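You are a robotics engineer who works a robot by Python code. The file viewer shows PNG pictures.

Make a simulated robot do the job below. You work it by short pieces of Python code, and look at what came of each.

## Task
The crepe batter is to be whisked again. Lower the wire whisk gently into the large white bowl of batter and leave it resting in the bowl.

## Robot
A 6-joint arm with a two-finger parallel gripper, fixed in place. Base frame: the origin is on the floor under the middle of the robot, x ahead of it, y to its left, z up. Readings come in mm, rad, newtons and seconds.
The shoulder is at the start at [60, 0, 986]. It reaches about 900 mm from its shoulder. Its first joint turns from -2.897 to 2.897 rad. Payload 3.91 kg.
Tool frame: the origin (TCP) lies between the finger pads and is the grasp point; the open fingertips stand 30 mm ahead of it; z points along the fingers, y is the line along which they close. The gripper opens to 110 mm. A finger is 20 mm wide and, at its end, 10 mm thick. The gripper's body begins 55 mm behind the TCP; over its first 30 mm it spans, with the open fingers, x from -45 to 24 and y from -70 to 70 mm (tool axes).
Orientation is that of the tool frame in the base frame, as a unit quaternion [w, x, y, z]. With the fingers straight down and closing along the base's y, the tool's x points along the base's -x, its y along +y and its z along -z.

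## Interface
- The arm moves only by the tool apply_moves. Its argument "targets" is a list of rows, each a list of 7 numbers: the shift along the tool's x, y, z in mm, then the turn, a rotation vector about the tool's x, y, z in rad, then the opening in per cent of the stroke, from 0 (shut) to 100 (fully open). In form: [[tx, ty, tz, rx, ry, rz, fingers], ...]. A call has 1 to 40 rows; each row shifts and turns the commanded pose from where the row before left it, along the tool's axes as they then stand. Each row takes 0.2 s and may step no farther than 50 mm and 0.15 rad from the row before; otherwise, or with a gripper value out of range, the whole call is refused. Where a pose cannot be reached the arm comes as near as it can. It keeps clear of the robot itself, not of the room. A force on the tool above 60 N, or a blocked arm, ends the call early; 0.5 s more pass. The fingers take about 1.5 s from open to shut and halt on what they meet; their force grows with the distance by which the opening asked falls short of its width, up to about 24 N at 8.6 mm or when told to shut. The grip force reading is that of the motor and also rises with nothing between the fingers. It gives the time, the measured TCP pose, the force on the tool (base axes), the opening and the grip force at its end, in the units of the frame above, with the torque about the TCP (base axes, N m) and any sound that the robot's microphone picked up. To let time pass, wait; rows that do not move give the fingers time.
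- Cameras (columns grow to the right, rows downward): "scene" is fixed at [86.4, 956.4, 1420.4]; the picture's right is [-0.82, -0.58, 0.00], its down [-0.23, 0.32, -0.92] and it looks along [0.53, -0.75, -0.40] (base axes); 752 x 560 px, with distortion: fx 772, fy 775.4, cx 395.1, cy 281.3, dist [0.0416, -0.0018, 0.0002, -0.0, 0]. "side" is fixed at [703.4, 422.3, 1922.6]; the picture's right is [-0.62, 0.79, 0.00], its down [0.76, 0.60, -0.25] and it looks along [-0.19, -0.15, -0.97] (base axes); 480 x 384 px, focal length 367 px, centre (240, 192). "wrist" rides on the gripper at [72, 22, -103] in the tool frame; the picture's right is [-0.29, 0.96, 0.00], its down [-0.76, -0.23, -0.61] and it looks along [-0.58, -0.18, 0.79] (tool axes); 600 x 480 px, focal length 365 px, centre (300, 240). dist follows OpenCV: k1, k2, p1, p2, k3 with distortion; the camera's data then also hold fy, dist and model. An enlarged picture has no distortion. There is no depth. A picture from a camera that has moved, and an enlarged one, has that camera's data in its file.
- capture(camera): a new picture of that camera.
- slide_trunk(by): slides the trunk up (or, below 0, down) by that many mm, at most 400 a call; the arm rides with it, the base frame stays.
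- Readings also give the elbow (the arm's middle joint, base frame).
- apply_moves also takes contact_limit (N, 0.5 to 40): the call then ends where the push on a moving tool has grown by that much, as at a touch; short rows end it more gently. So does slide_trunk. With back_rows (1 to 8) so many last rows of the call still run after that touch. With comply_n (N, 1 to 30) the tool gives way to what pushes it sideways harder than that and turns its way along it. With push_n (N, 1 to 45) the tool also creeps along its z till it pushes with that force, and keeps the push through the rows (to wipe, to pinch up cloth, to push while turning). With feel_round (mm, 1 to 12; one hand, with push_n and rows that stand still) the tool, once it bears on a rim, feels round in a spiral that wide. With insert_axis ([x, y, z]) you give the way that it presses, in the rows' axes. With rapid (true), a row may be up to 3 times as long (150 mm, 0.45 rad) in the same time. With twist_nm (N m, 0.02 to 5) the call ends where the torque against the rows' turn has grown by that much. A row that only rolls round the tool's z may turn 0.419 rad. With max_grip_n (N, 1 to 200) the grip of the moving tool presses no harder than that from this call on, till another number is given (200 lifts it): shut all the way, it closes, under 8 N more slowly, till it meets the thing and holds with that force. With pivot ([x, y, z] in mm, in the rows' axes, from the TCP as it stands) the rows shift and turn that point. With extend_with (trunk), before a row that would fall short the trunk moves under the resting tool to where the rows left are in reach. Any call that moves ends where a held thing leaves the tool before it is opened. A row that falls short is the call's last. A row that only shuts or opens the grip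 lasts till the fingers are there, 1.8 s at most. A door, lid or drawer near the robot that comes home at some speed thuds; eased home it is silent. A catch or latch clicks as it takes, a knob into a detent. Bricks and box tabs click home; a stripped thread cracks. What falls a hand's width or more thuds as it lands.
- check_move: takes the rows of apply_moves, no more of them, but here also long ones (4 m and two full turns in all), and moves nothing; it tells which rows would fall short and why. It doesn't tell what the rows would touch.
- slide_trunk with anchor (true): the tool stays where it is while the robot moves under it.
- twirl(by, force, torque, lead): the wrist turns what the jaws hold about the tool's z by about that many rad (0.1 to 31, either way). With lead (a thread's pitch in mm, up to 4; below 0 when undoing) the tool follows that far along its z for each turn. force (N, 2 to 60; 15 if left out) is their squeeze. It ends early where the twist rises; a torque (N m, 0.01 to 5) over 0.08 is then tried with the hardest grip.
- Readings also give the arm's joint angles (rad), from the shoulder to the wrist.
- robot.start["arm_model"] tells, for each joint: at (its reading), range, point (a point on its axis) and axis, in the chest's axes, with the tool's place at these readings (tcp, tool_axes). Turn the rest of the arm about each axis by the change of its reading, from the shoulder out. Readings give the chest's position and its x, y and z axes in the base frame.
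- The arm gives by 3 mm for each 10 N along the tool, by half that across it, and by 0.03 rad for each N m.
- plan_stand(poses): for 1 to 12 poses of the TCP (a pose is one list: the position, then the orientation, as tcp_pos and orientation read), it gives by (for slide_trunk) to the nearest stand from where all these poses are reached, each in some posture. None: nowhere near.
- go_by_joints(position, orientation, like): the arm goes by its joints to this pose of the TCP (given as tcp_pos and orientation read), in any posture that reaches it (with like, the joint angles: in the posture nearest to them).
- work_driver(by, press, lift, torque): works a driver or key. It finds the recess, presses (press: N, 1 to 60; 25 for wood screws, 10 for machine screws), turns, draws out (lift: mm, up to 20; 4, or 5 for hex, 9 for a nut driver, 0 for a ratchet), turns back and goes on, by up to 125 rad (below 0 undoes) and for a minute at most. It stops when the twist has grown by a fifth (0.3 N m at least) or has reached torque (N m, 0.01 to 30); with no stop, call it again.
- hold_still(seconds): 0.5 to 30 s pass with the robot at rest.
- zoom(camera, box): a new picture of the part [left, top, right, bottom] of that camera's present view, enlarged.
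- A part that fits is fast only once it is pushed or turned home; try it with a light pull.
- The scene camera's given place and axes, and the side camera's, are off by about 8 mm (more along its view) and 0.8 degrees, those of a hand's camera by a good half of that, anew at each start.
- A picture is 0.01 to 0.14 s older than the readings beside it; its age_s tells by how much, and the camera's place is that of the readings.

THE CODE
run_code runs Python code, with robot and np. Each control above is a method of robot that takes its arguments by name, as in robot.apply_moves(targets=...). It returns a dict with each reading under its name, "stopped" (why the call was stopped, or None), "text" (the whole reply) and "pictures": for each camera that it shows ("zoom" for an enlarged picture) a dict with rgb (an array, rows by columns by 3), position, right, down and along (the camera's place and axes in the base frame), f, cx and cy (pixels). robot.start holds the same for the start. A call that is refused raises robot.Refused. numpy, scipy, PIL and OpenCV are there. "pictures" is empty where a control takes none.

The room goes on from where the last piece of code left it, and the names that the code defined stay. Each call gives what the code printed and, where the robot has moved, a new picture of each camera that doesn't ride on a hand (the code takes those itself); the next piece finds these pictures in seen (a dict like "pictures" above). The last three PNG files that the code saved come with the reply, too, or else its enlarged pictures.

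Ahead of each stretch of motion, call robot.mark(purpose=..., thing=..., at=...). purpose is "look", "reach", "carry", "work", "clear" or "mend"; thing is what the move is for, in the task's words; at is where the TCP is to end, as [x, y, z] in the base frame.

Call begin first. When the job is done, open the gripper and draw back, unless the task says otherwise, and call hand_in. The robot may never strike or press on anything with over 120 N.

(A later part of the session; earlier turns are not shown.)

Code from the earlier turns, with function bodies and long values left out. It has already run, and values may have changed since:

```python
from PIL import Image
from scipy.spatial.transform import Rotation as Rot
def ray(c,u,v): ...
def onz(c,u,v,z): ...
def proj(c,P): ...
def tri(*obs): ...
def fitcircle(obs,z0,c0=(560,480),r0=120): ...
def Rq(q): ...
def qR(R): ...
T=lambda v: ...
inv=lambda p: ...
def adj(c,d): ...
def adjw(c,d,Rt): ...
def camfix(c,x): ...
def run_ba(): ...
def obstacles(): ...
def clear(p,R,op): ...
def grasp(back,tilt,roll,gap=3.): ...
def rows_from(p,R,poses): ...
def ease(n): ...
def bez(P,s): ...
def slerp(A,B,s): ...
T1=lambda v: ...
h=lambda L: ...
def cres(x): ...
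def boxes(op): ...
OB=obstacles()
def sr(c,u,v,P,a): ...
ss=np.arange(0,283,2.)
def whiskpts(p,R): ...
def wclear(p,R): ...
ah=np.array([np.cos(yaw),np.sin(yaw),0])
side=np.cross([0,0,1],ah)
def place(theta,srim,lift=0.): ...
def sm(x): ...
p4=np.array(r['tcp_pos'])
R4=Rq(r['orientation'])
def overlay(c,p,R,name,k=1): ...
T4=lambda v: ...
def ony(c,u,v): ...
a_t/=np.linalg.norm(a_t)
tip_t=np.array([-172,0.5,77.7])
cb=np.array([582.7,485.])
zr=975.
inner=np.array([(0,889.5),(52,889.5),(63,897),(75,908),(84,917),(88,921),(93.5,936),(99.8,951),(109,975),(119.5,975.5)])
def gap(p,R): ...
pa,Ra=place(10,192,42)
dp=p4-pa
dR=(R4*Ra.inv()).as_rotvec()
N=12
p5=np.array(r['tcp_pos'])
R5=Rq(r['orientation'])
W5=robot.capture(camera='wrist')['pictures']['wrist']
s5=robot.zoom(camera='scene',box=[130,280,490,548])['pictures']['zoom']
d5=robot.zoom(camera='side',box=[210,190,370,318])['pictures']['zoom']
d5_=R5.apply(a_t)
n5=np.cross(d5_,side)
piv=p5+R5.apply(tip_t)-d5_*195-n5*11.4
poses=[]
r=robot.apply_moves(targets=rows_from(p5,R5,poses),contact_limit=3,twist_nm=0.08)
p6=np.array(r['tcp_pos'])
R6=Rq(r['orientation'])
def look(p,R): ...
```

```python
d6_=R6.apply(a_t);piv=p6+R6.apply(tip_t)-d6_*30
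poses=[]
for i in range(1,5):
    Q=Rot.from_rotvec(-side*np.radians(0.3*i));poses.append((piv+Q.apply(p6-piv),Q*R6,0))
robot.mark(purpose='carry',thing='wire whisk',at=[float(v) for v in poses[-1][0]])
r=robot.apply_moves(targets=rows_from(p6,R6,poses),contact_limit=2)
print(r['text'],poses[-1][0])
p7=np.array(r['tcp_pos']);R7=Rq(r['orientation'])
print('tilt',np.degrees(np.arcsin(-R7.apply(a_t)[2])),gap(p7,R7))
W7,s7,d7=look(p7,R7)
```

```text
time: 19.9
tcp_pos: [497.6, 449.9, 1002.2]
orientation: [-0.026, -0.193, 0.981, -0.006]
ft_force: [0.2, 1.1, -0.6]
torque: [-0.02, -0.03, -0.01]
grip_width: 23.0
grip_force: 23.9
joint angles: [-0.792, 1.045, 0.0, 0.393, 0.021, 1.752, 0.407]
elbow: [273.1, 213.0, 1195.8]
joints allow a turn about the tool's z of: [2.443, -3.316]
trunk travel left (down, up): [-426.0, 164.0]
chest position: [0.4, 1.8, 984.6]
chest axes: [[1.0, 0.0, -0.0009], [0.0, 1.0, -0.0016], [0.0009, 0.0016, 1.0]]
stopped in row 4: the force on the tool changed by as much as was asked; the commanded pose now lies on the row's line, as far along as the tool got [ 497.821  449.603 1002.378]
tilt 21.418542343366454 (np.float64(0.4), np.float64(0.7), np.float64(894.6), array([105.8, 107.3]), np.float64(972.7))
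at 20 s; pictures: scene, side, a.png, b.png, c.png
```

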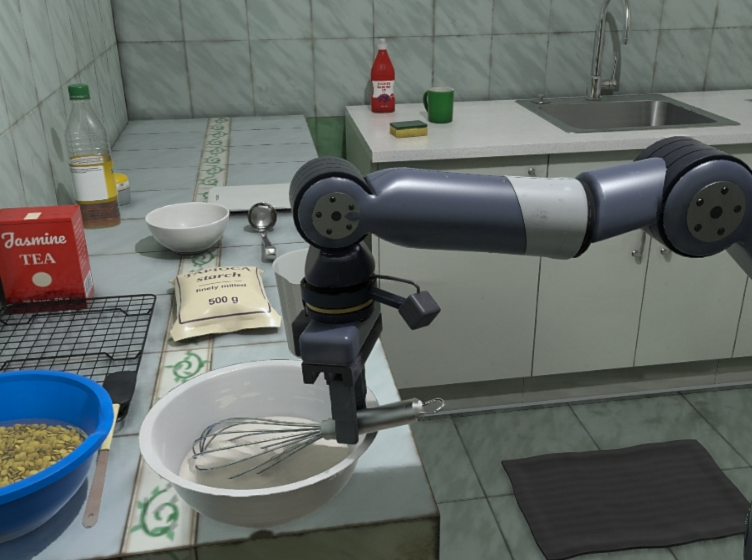

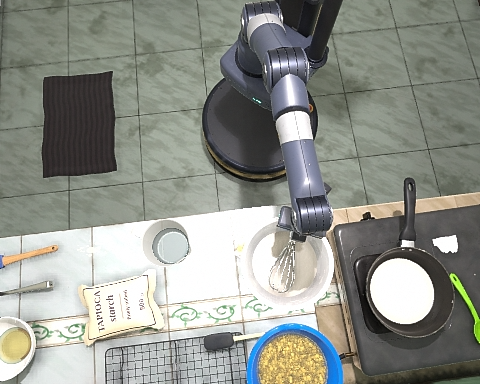

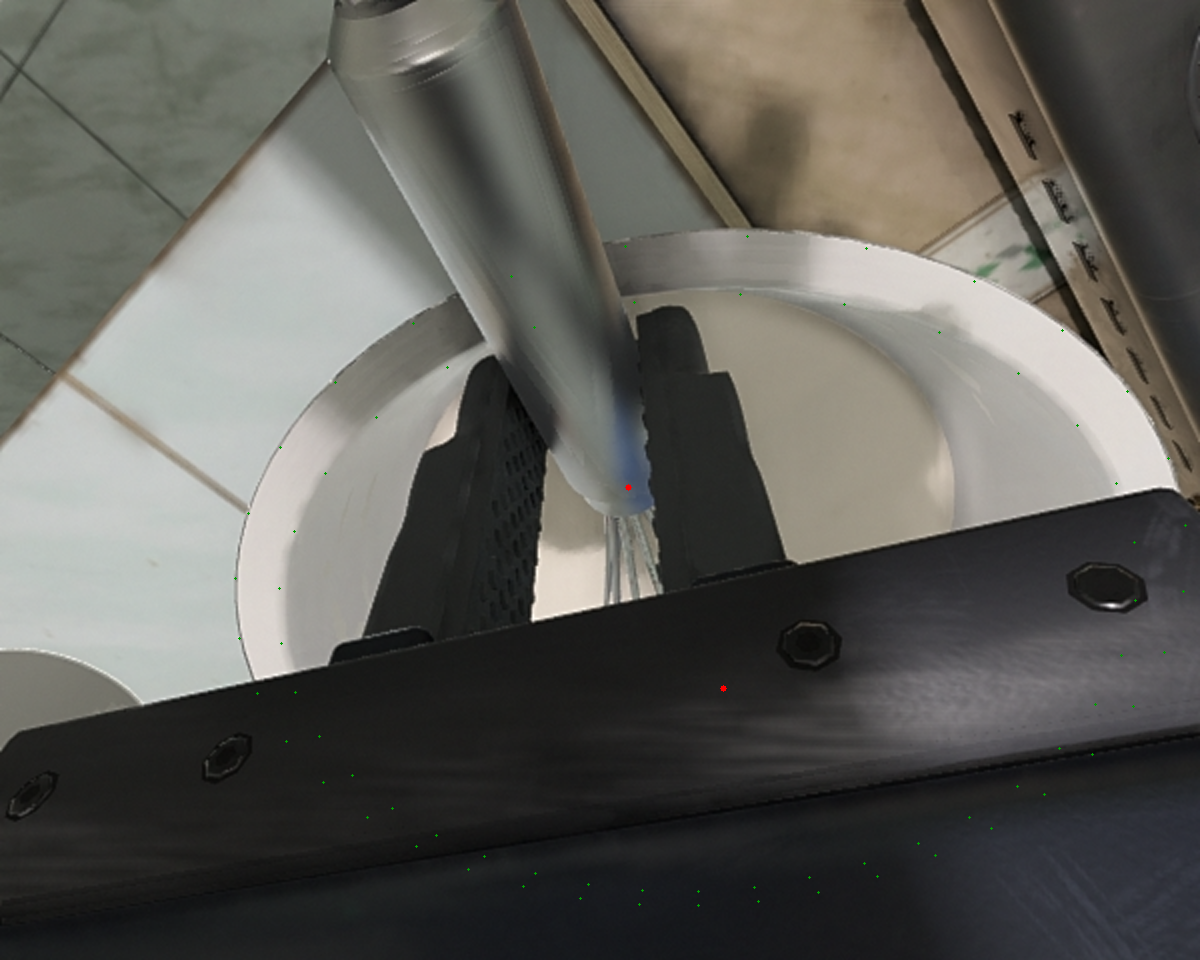

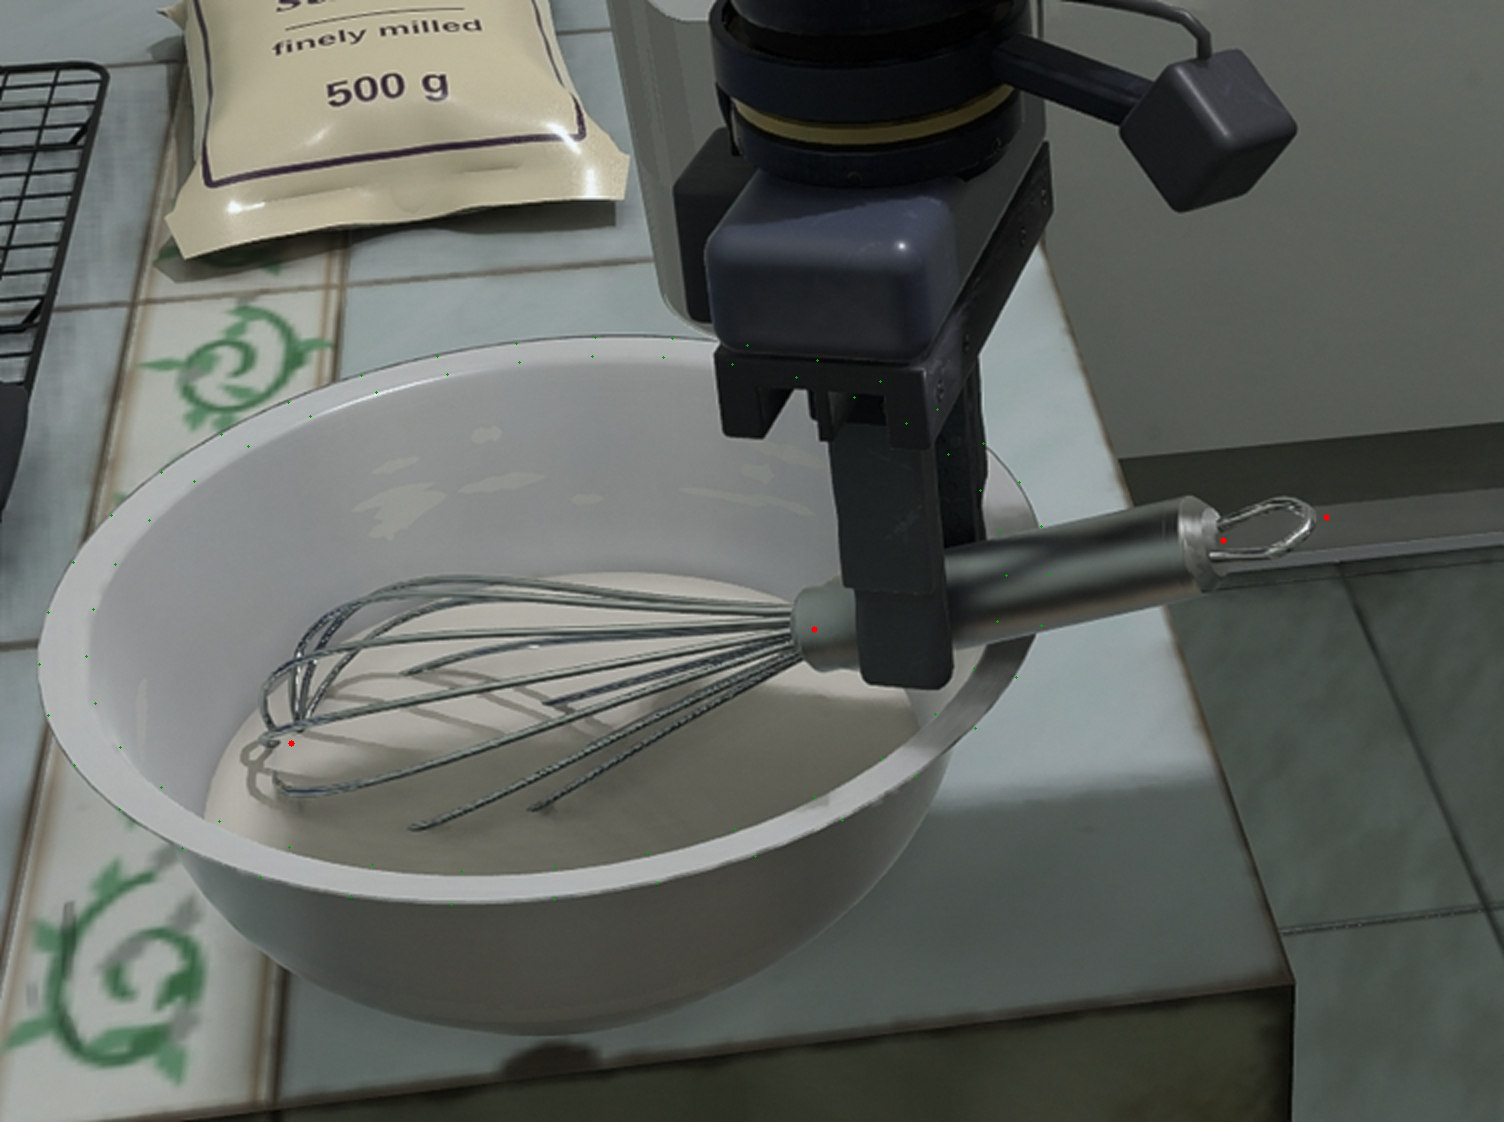

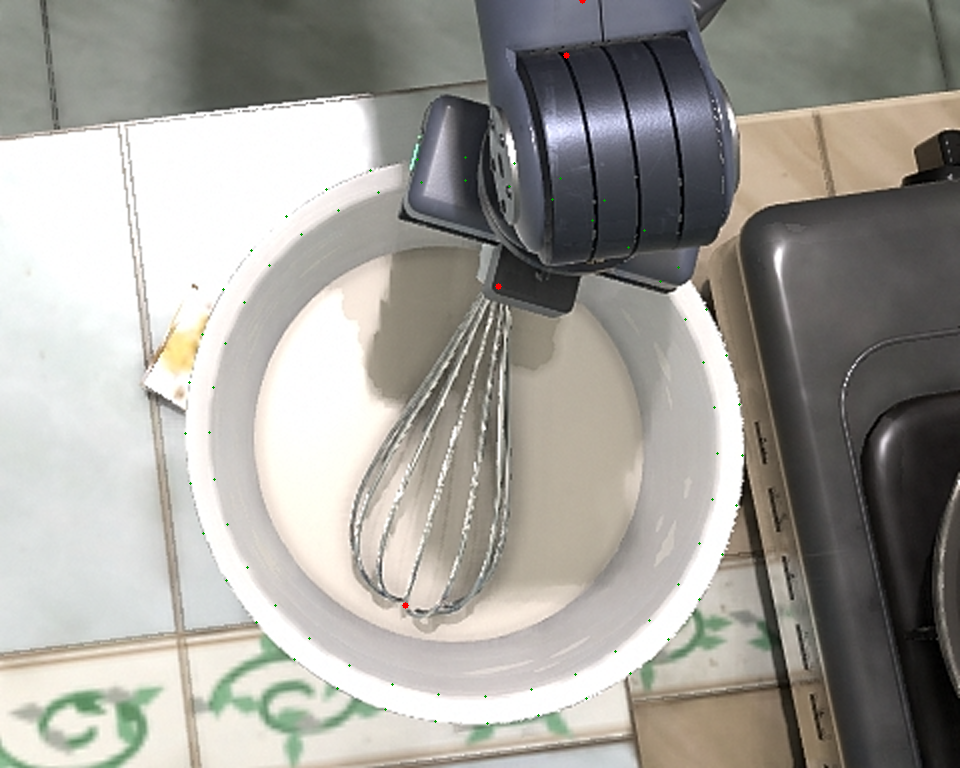

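```python
pend=p7+np.array([0,0,120.])-np.array([0.72,0.69,0])*75
robot.mark(purpose='clear',thing='wire whisk',at=[float(v) for v in pend])
r=robot.apply_moves(targets=[[0,0,0,0,0,0,30]])
print(r['text'])
p8=np.array(r['tcp_pos']);R8=Rq(r['orientation'])
W8,s8,d8=look(p8,R8)
```

```text
time: 20.4
tcp_pos: [497.9, 450.1, 1003.1]
orientation: [-0.027, -0.193, 0.981, -0.007]
ft_force: [0.1, -1.3, -0.2]
mean force: [0.68, 0.19, 0.07]
torque: [0.0, -0.01, -0.02]
grip_width: 32.4
grip_force: 0.1
joint angles: [-0.791, 1.042, 0.0, 0.398, 0.021, 1.752, 0.405]
elbow: [268.5, 214.0, 1194.9]
joints allow a turn about the tool's z of: [2.443, -3.316]
trunk travel left (down, up): [-426.0, 164.0]
chest position: [0.4, 1.8, 984.6]
chest axes: [[1.0, 0.0, -0.0008], [0.0, 1.0, -0.0016], [0.0008, 0.0016, 1.0]]
at 20 s; pictures: scene, side, a.png, b.png, c.png
```

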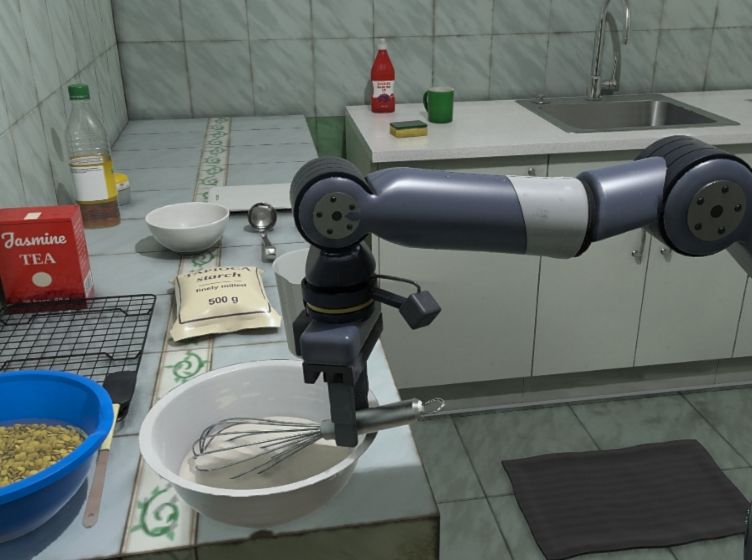

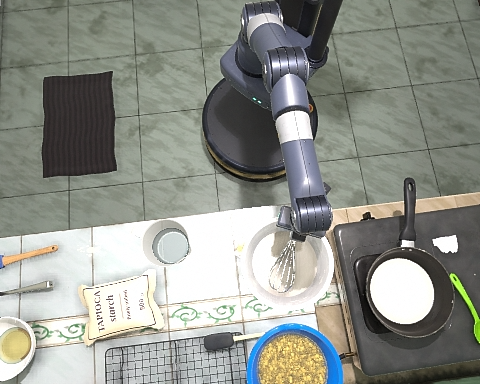

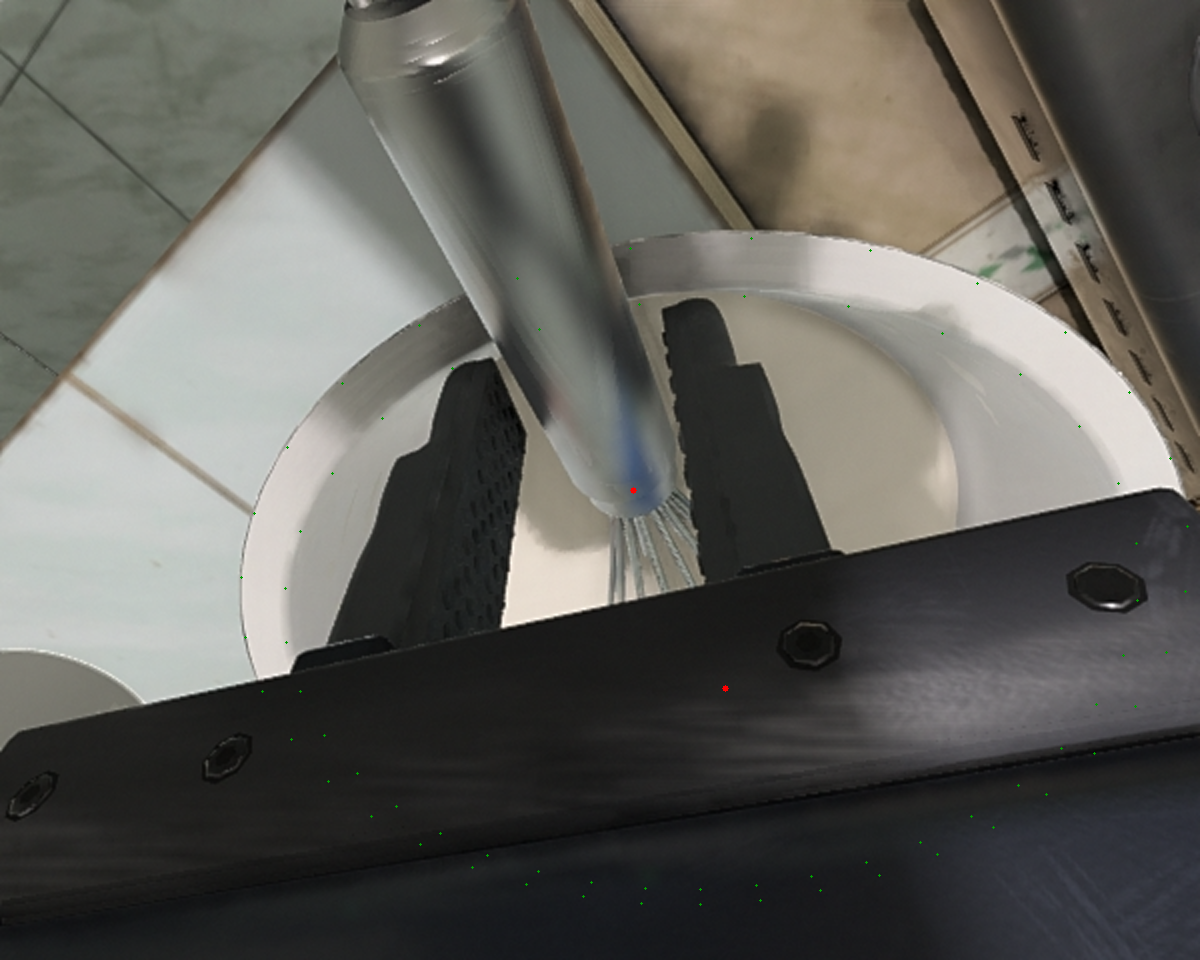

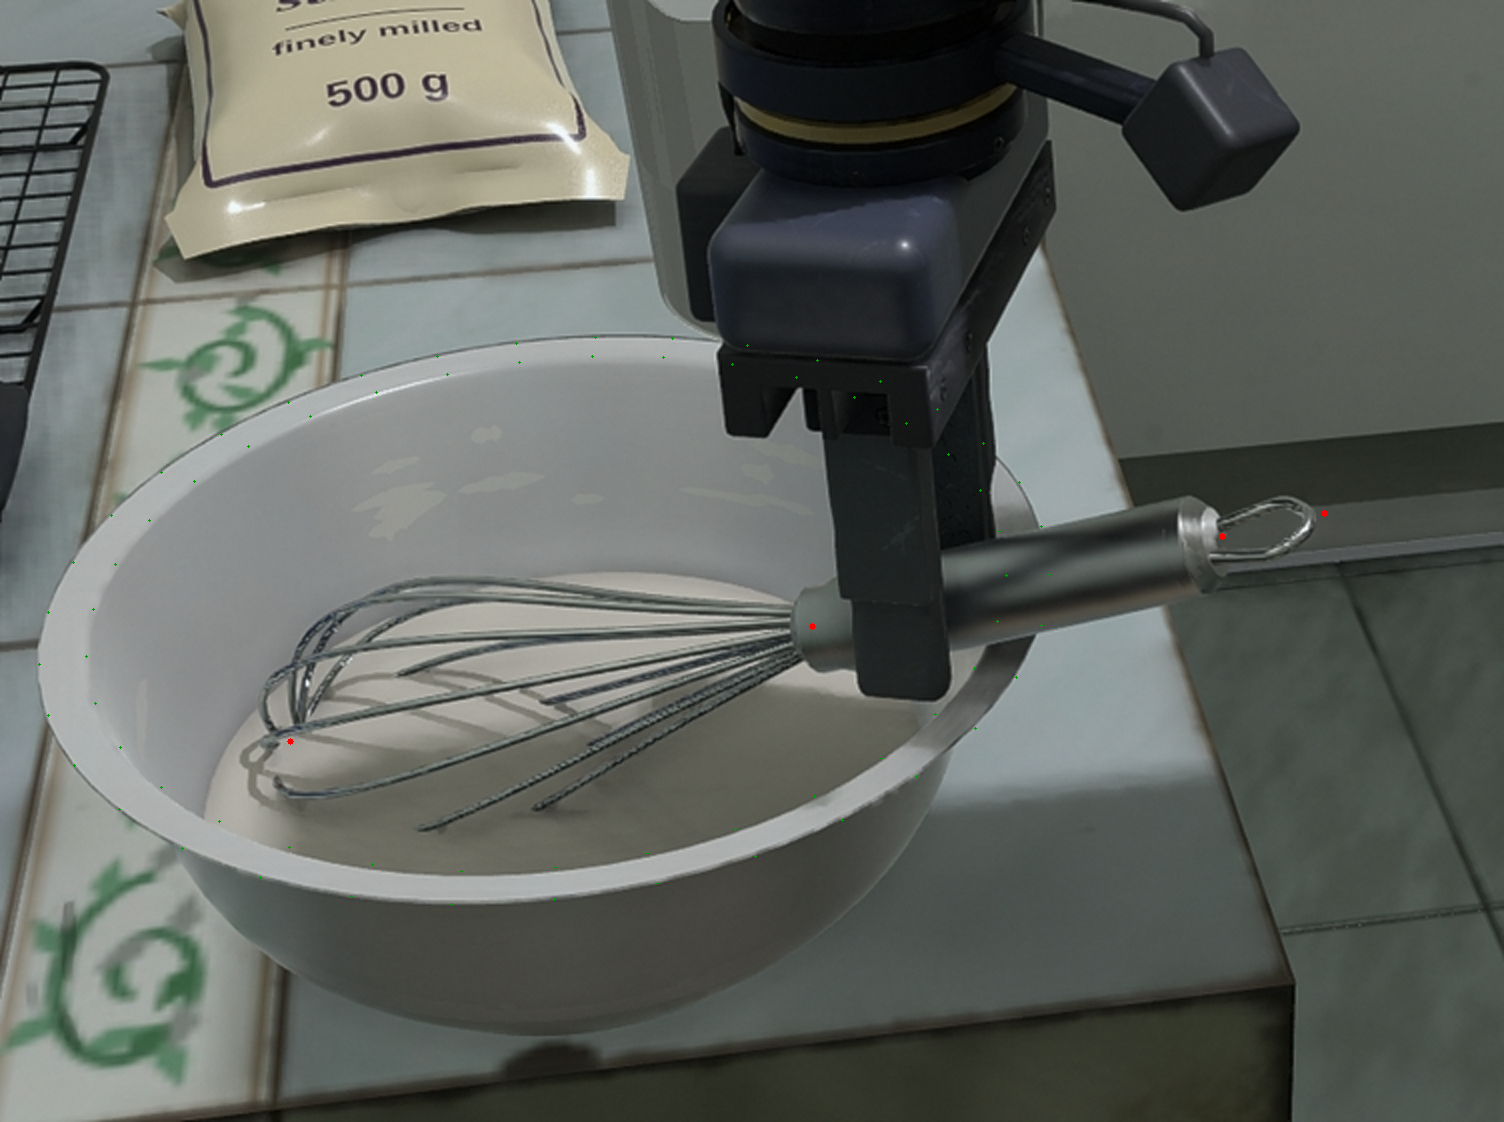

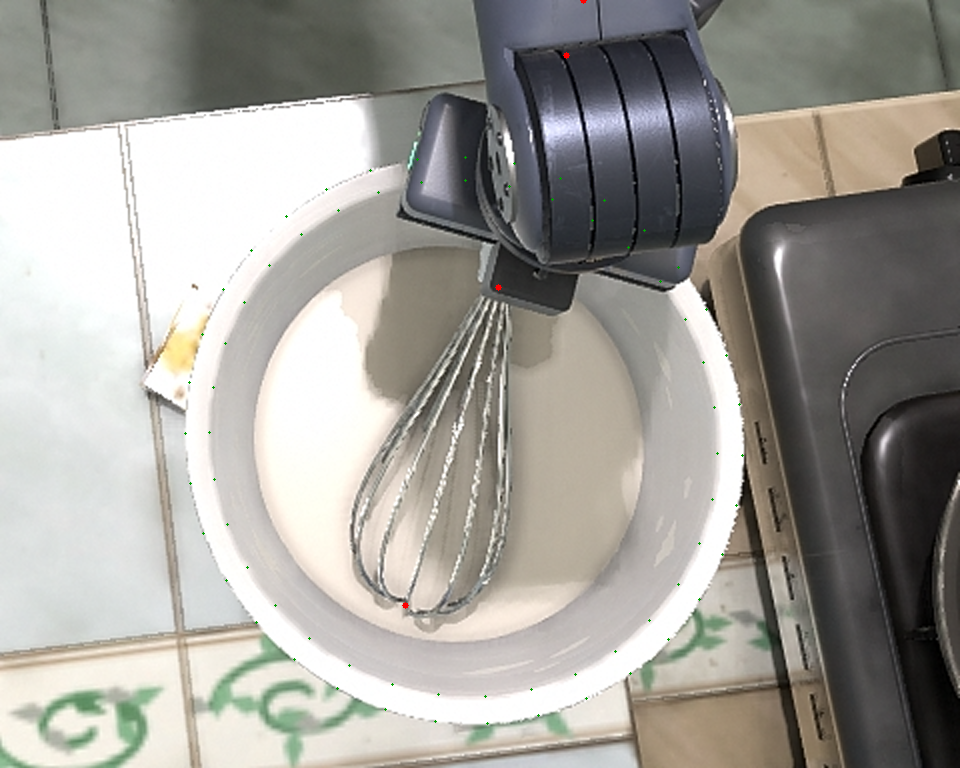

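```python
ctrl=[p8,p8+[0,0,45]+ah*2,p8+[0,0,90]-ah*8,pend]
Re=Rot.from_rotvec(-side*np.radians(10))*R8
poses=[(bez(ctrl,s),slerp(R8,Re,s),30+70*float(sm((s-0.02)/0.85))) for s in ease(10)]
rows=rows_from(p8,R8,poses)
from scipy.spatial import cKDTree
OB['whisk']=whiskpts(p7,R7)
for q,Q,g in poses:print(q,round(g),clear(q,Q,32.4))
c=robot.check_move(targets=rows);print(c['text'])
if 'every row is in reach' in c['text']:
    robot.mark(purpose='clear',thing='wire whisk',at=[float(v) for v in pend])
    r=robot.apply_moves(targets=rows);print(r['text'])
    s9=robot.zoom(camera='scene',box=[130,280,490,548])['pictures']['zoom']
    d9=robot.zoom(camera='side',box=[210,190,370,318])['pictures']['zoom']
    W9=robot.capture(camera='wrist')['pictures']['wrist']
    Image.fromarray(W9['rgb']).save('a.png');Image.fromarray(s9['rgb']).save('b.png');Image.fromarray(d9['rgb']).resize((960,768),Image.LANCZOS).save('c.png')
```

```text
[ 498.016  450.146 1006.403] 30 {'bowl': 3.4, 'jug': 216.9, 'whisk': 4.7}
[ 498.104  450.156 1015.978] 32 {'bowl': 11.5, 'jug': 219.3, 'whisk': 4.8}
[ 497.397  449.634 1030.785] 39 {'bowl': 25.8, 'jug': 224.3, 'whisk': 10.1}
[ 494.746  447.588 1049.086] 53 {'bowl': 43.7, 'jug': 232.2, 'whisk': 22.4}
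[ 489.026  442.763 1068.612] 72 {'bowl': 62.9, 'jug': 242.9, 'whisk': 36.3}
[ 479.817  434.379 1087.001] 89 {'bowl': 81.2, 'jug': 253.8, 'whisk': 48.2}
[ 468.027  423.014 1102.32 ] 98 {'bowl': 97.4, 'jug': 260.0, 'whisk': 56.3}
[ 456.025  410.973 1113.442] 100 {'bowl': 110.0, 'jug': 265.7, 'whisk': 63.3}
[ 446.975  401.663 1120.035] 100 {'bowl': 118.5, 'jug': 270.2, 'whisk': 66.3}
[ 443.6   398.15 1122.2 ] 100 {'bowl': 121.6, 'jug': 271.7, 'whisk': 67.2}
every row is in reach
time: 23.4
tcp_pos: [444.7, 396.3, 1122.8]
orientation: [0.057, -0.193, 0.98, 0.01]
ft_force: [0.2, 0.0, -0.7]
torque: [0.01, -0.01, 0.0]
grip_width: 110.0
grip_force: 0.0
joint angles: [-0.819, 0.642, 0.0, 0.745, -0.051, 1.649, 0.424]
elbow: [192.2, 141.7, 1296.2]
joints allow a turn about the tool's z of: [2.443, -3.316]
trunk travel left (down, up): [-426.0, 164.0]
chest position: [0.2, 1.5, 984.6]
chest axes: [[1.0, 0.0, -0.0006], [0.0, 1.0, -0.0013], [0.0006, 0.0013, 1.0]]
at 23 s; pictures: scene, side, a.png, b.png, c.png
```

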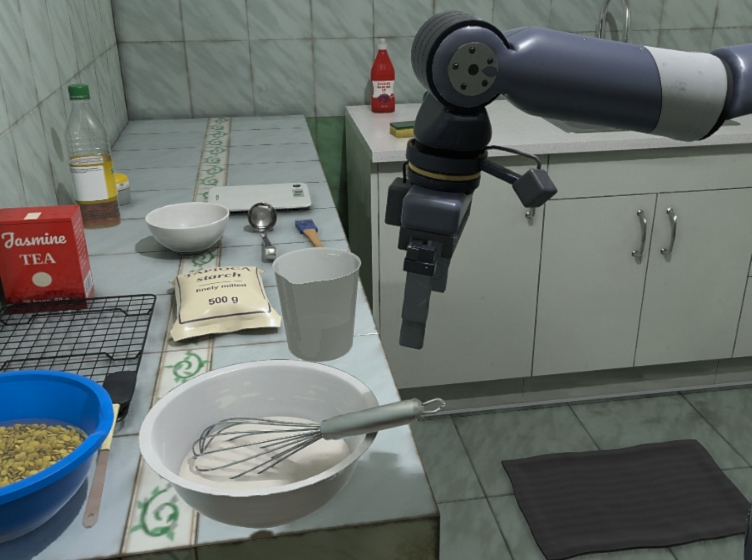

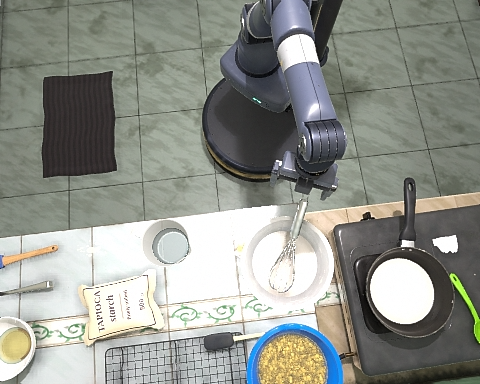

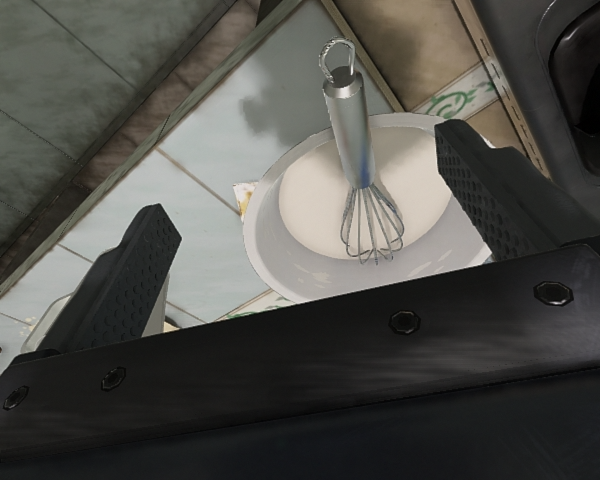

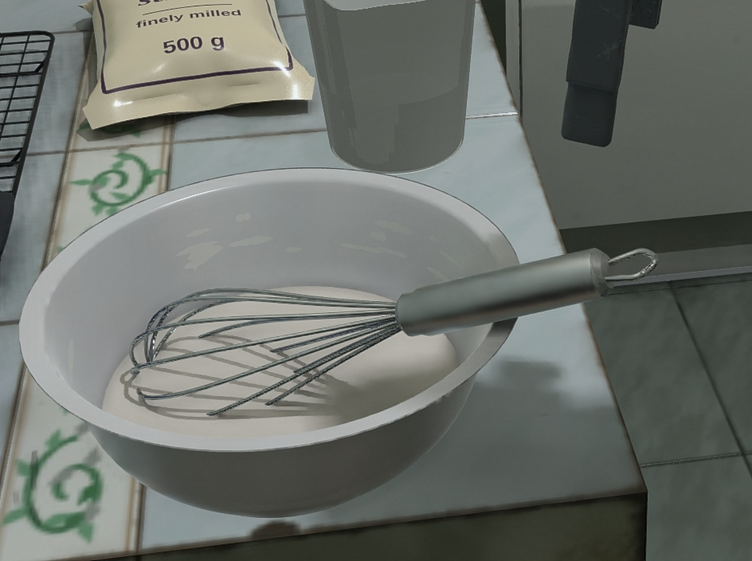

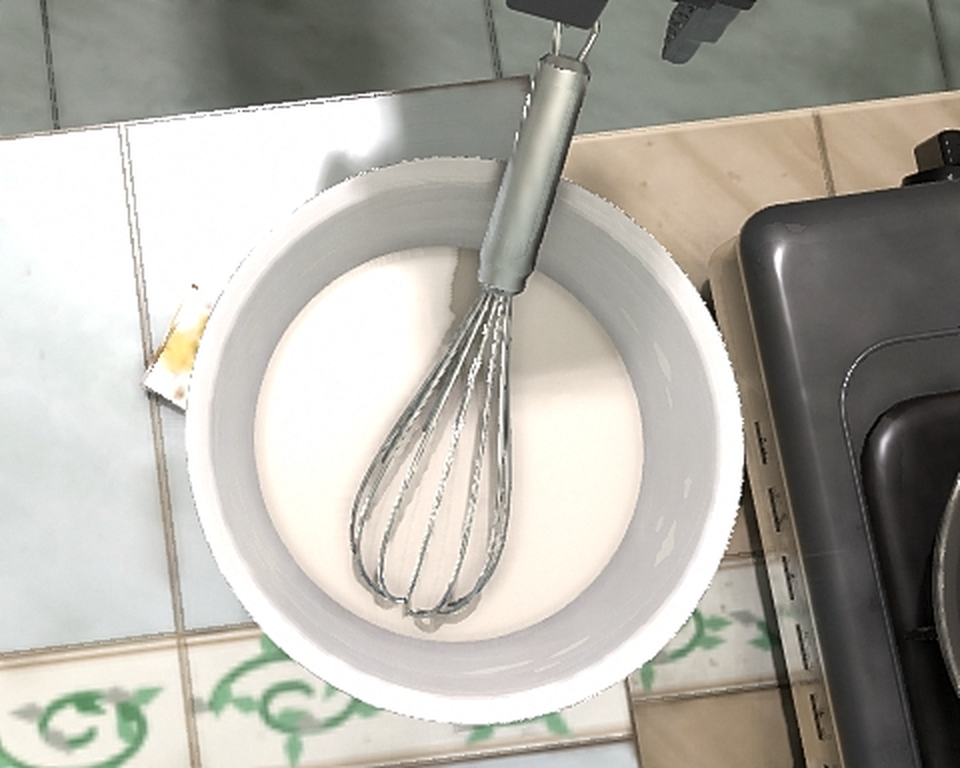

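Request:
hand_in()

```text
Handed in.
```

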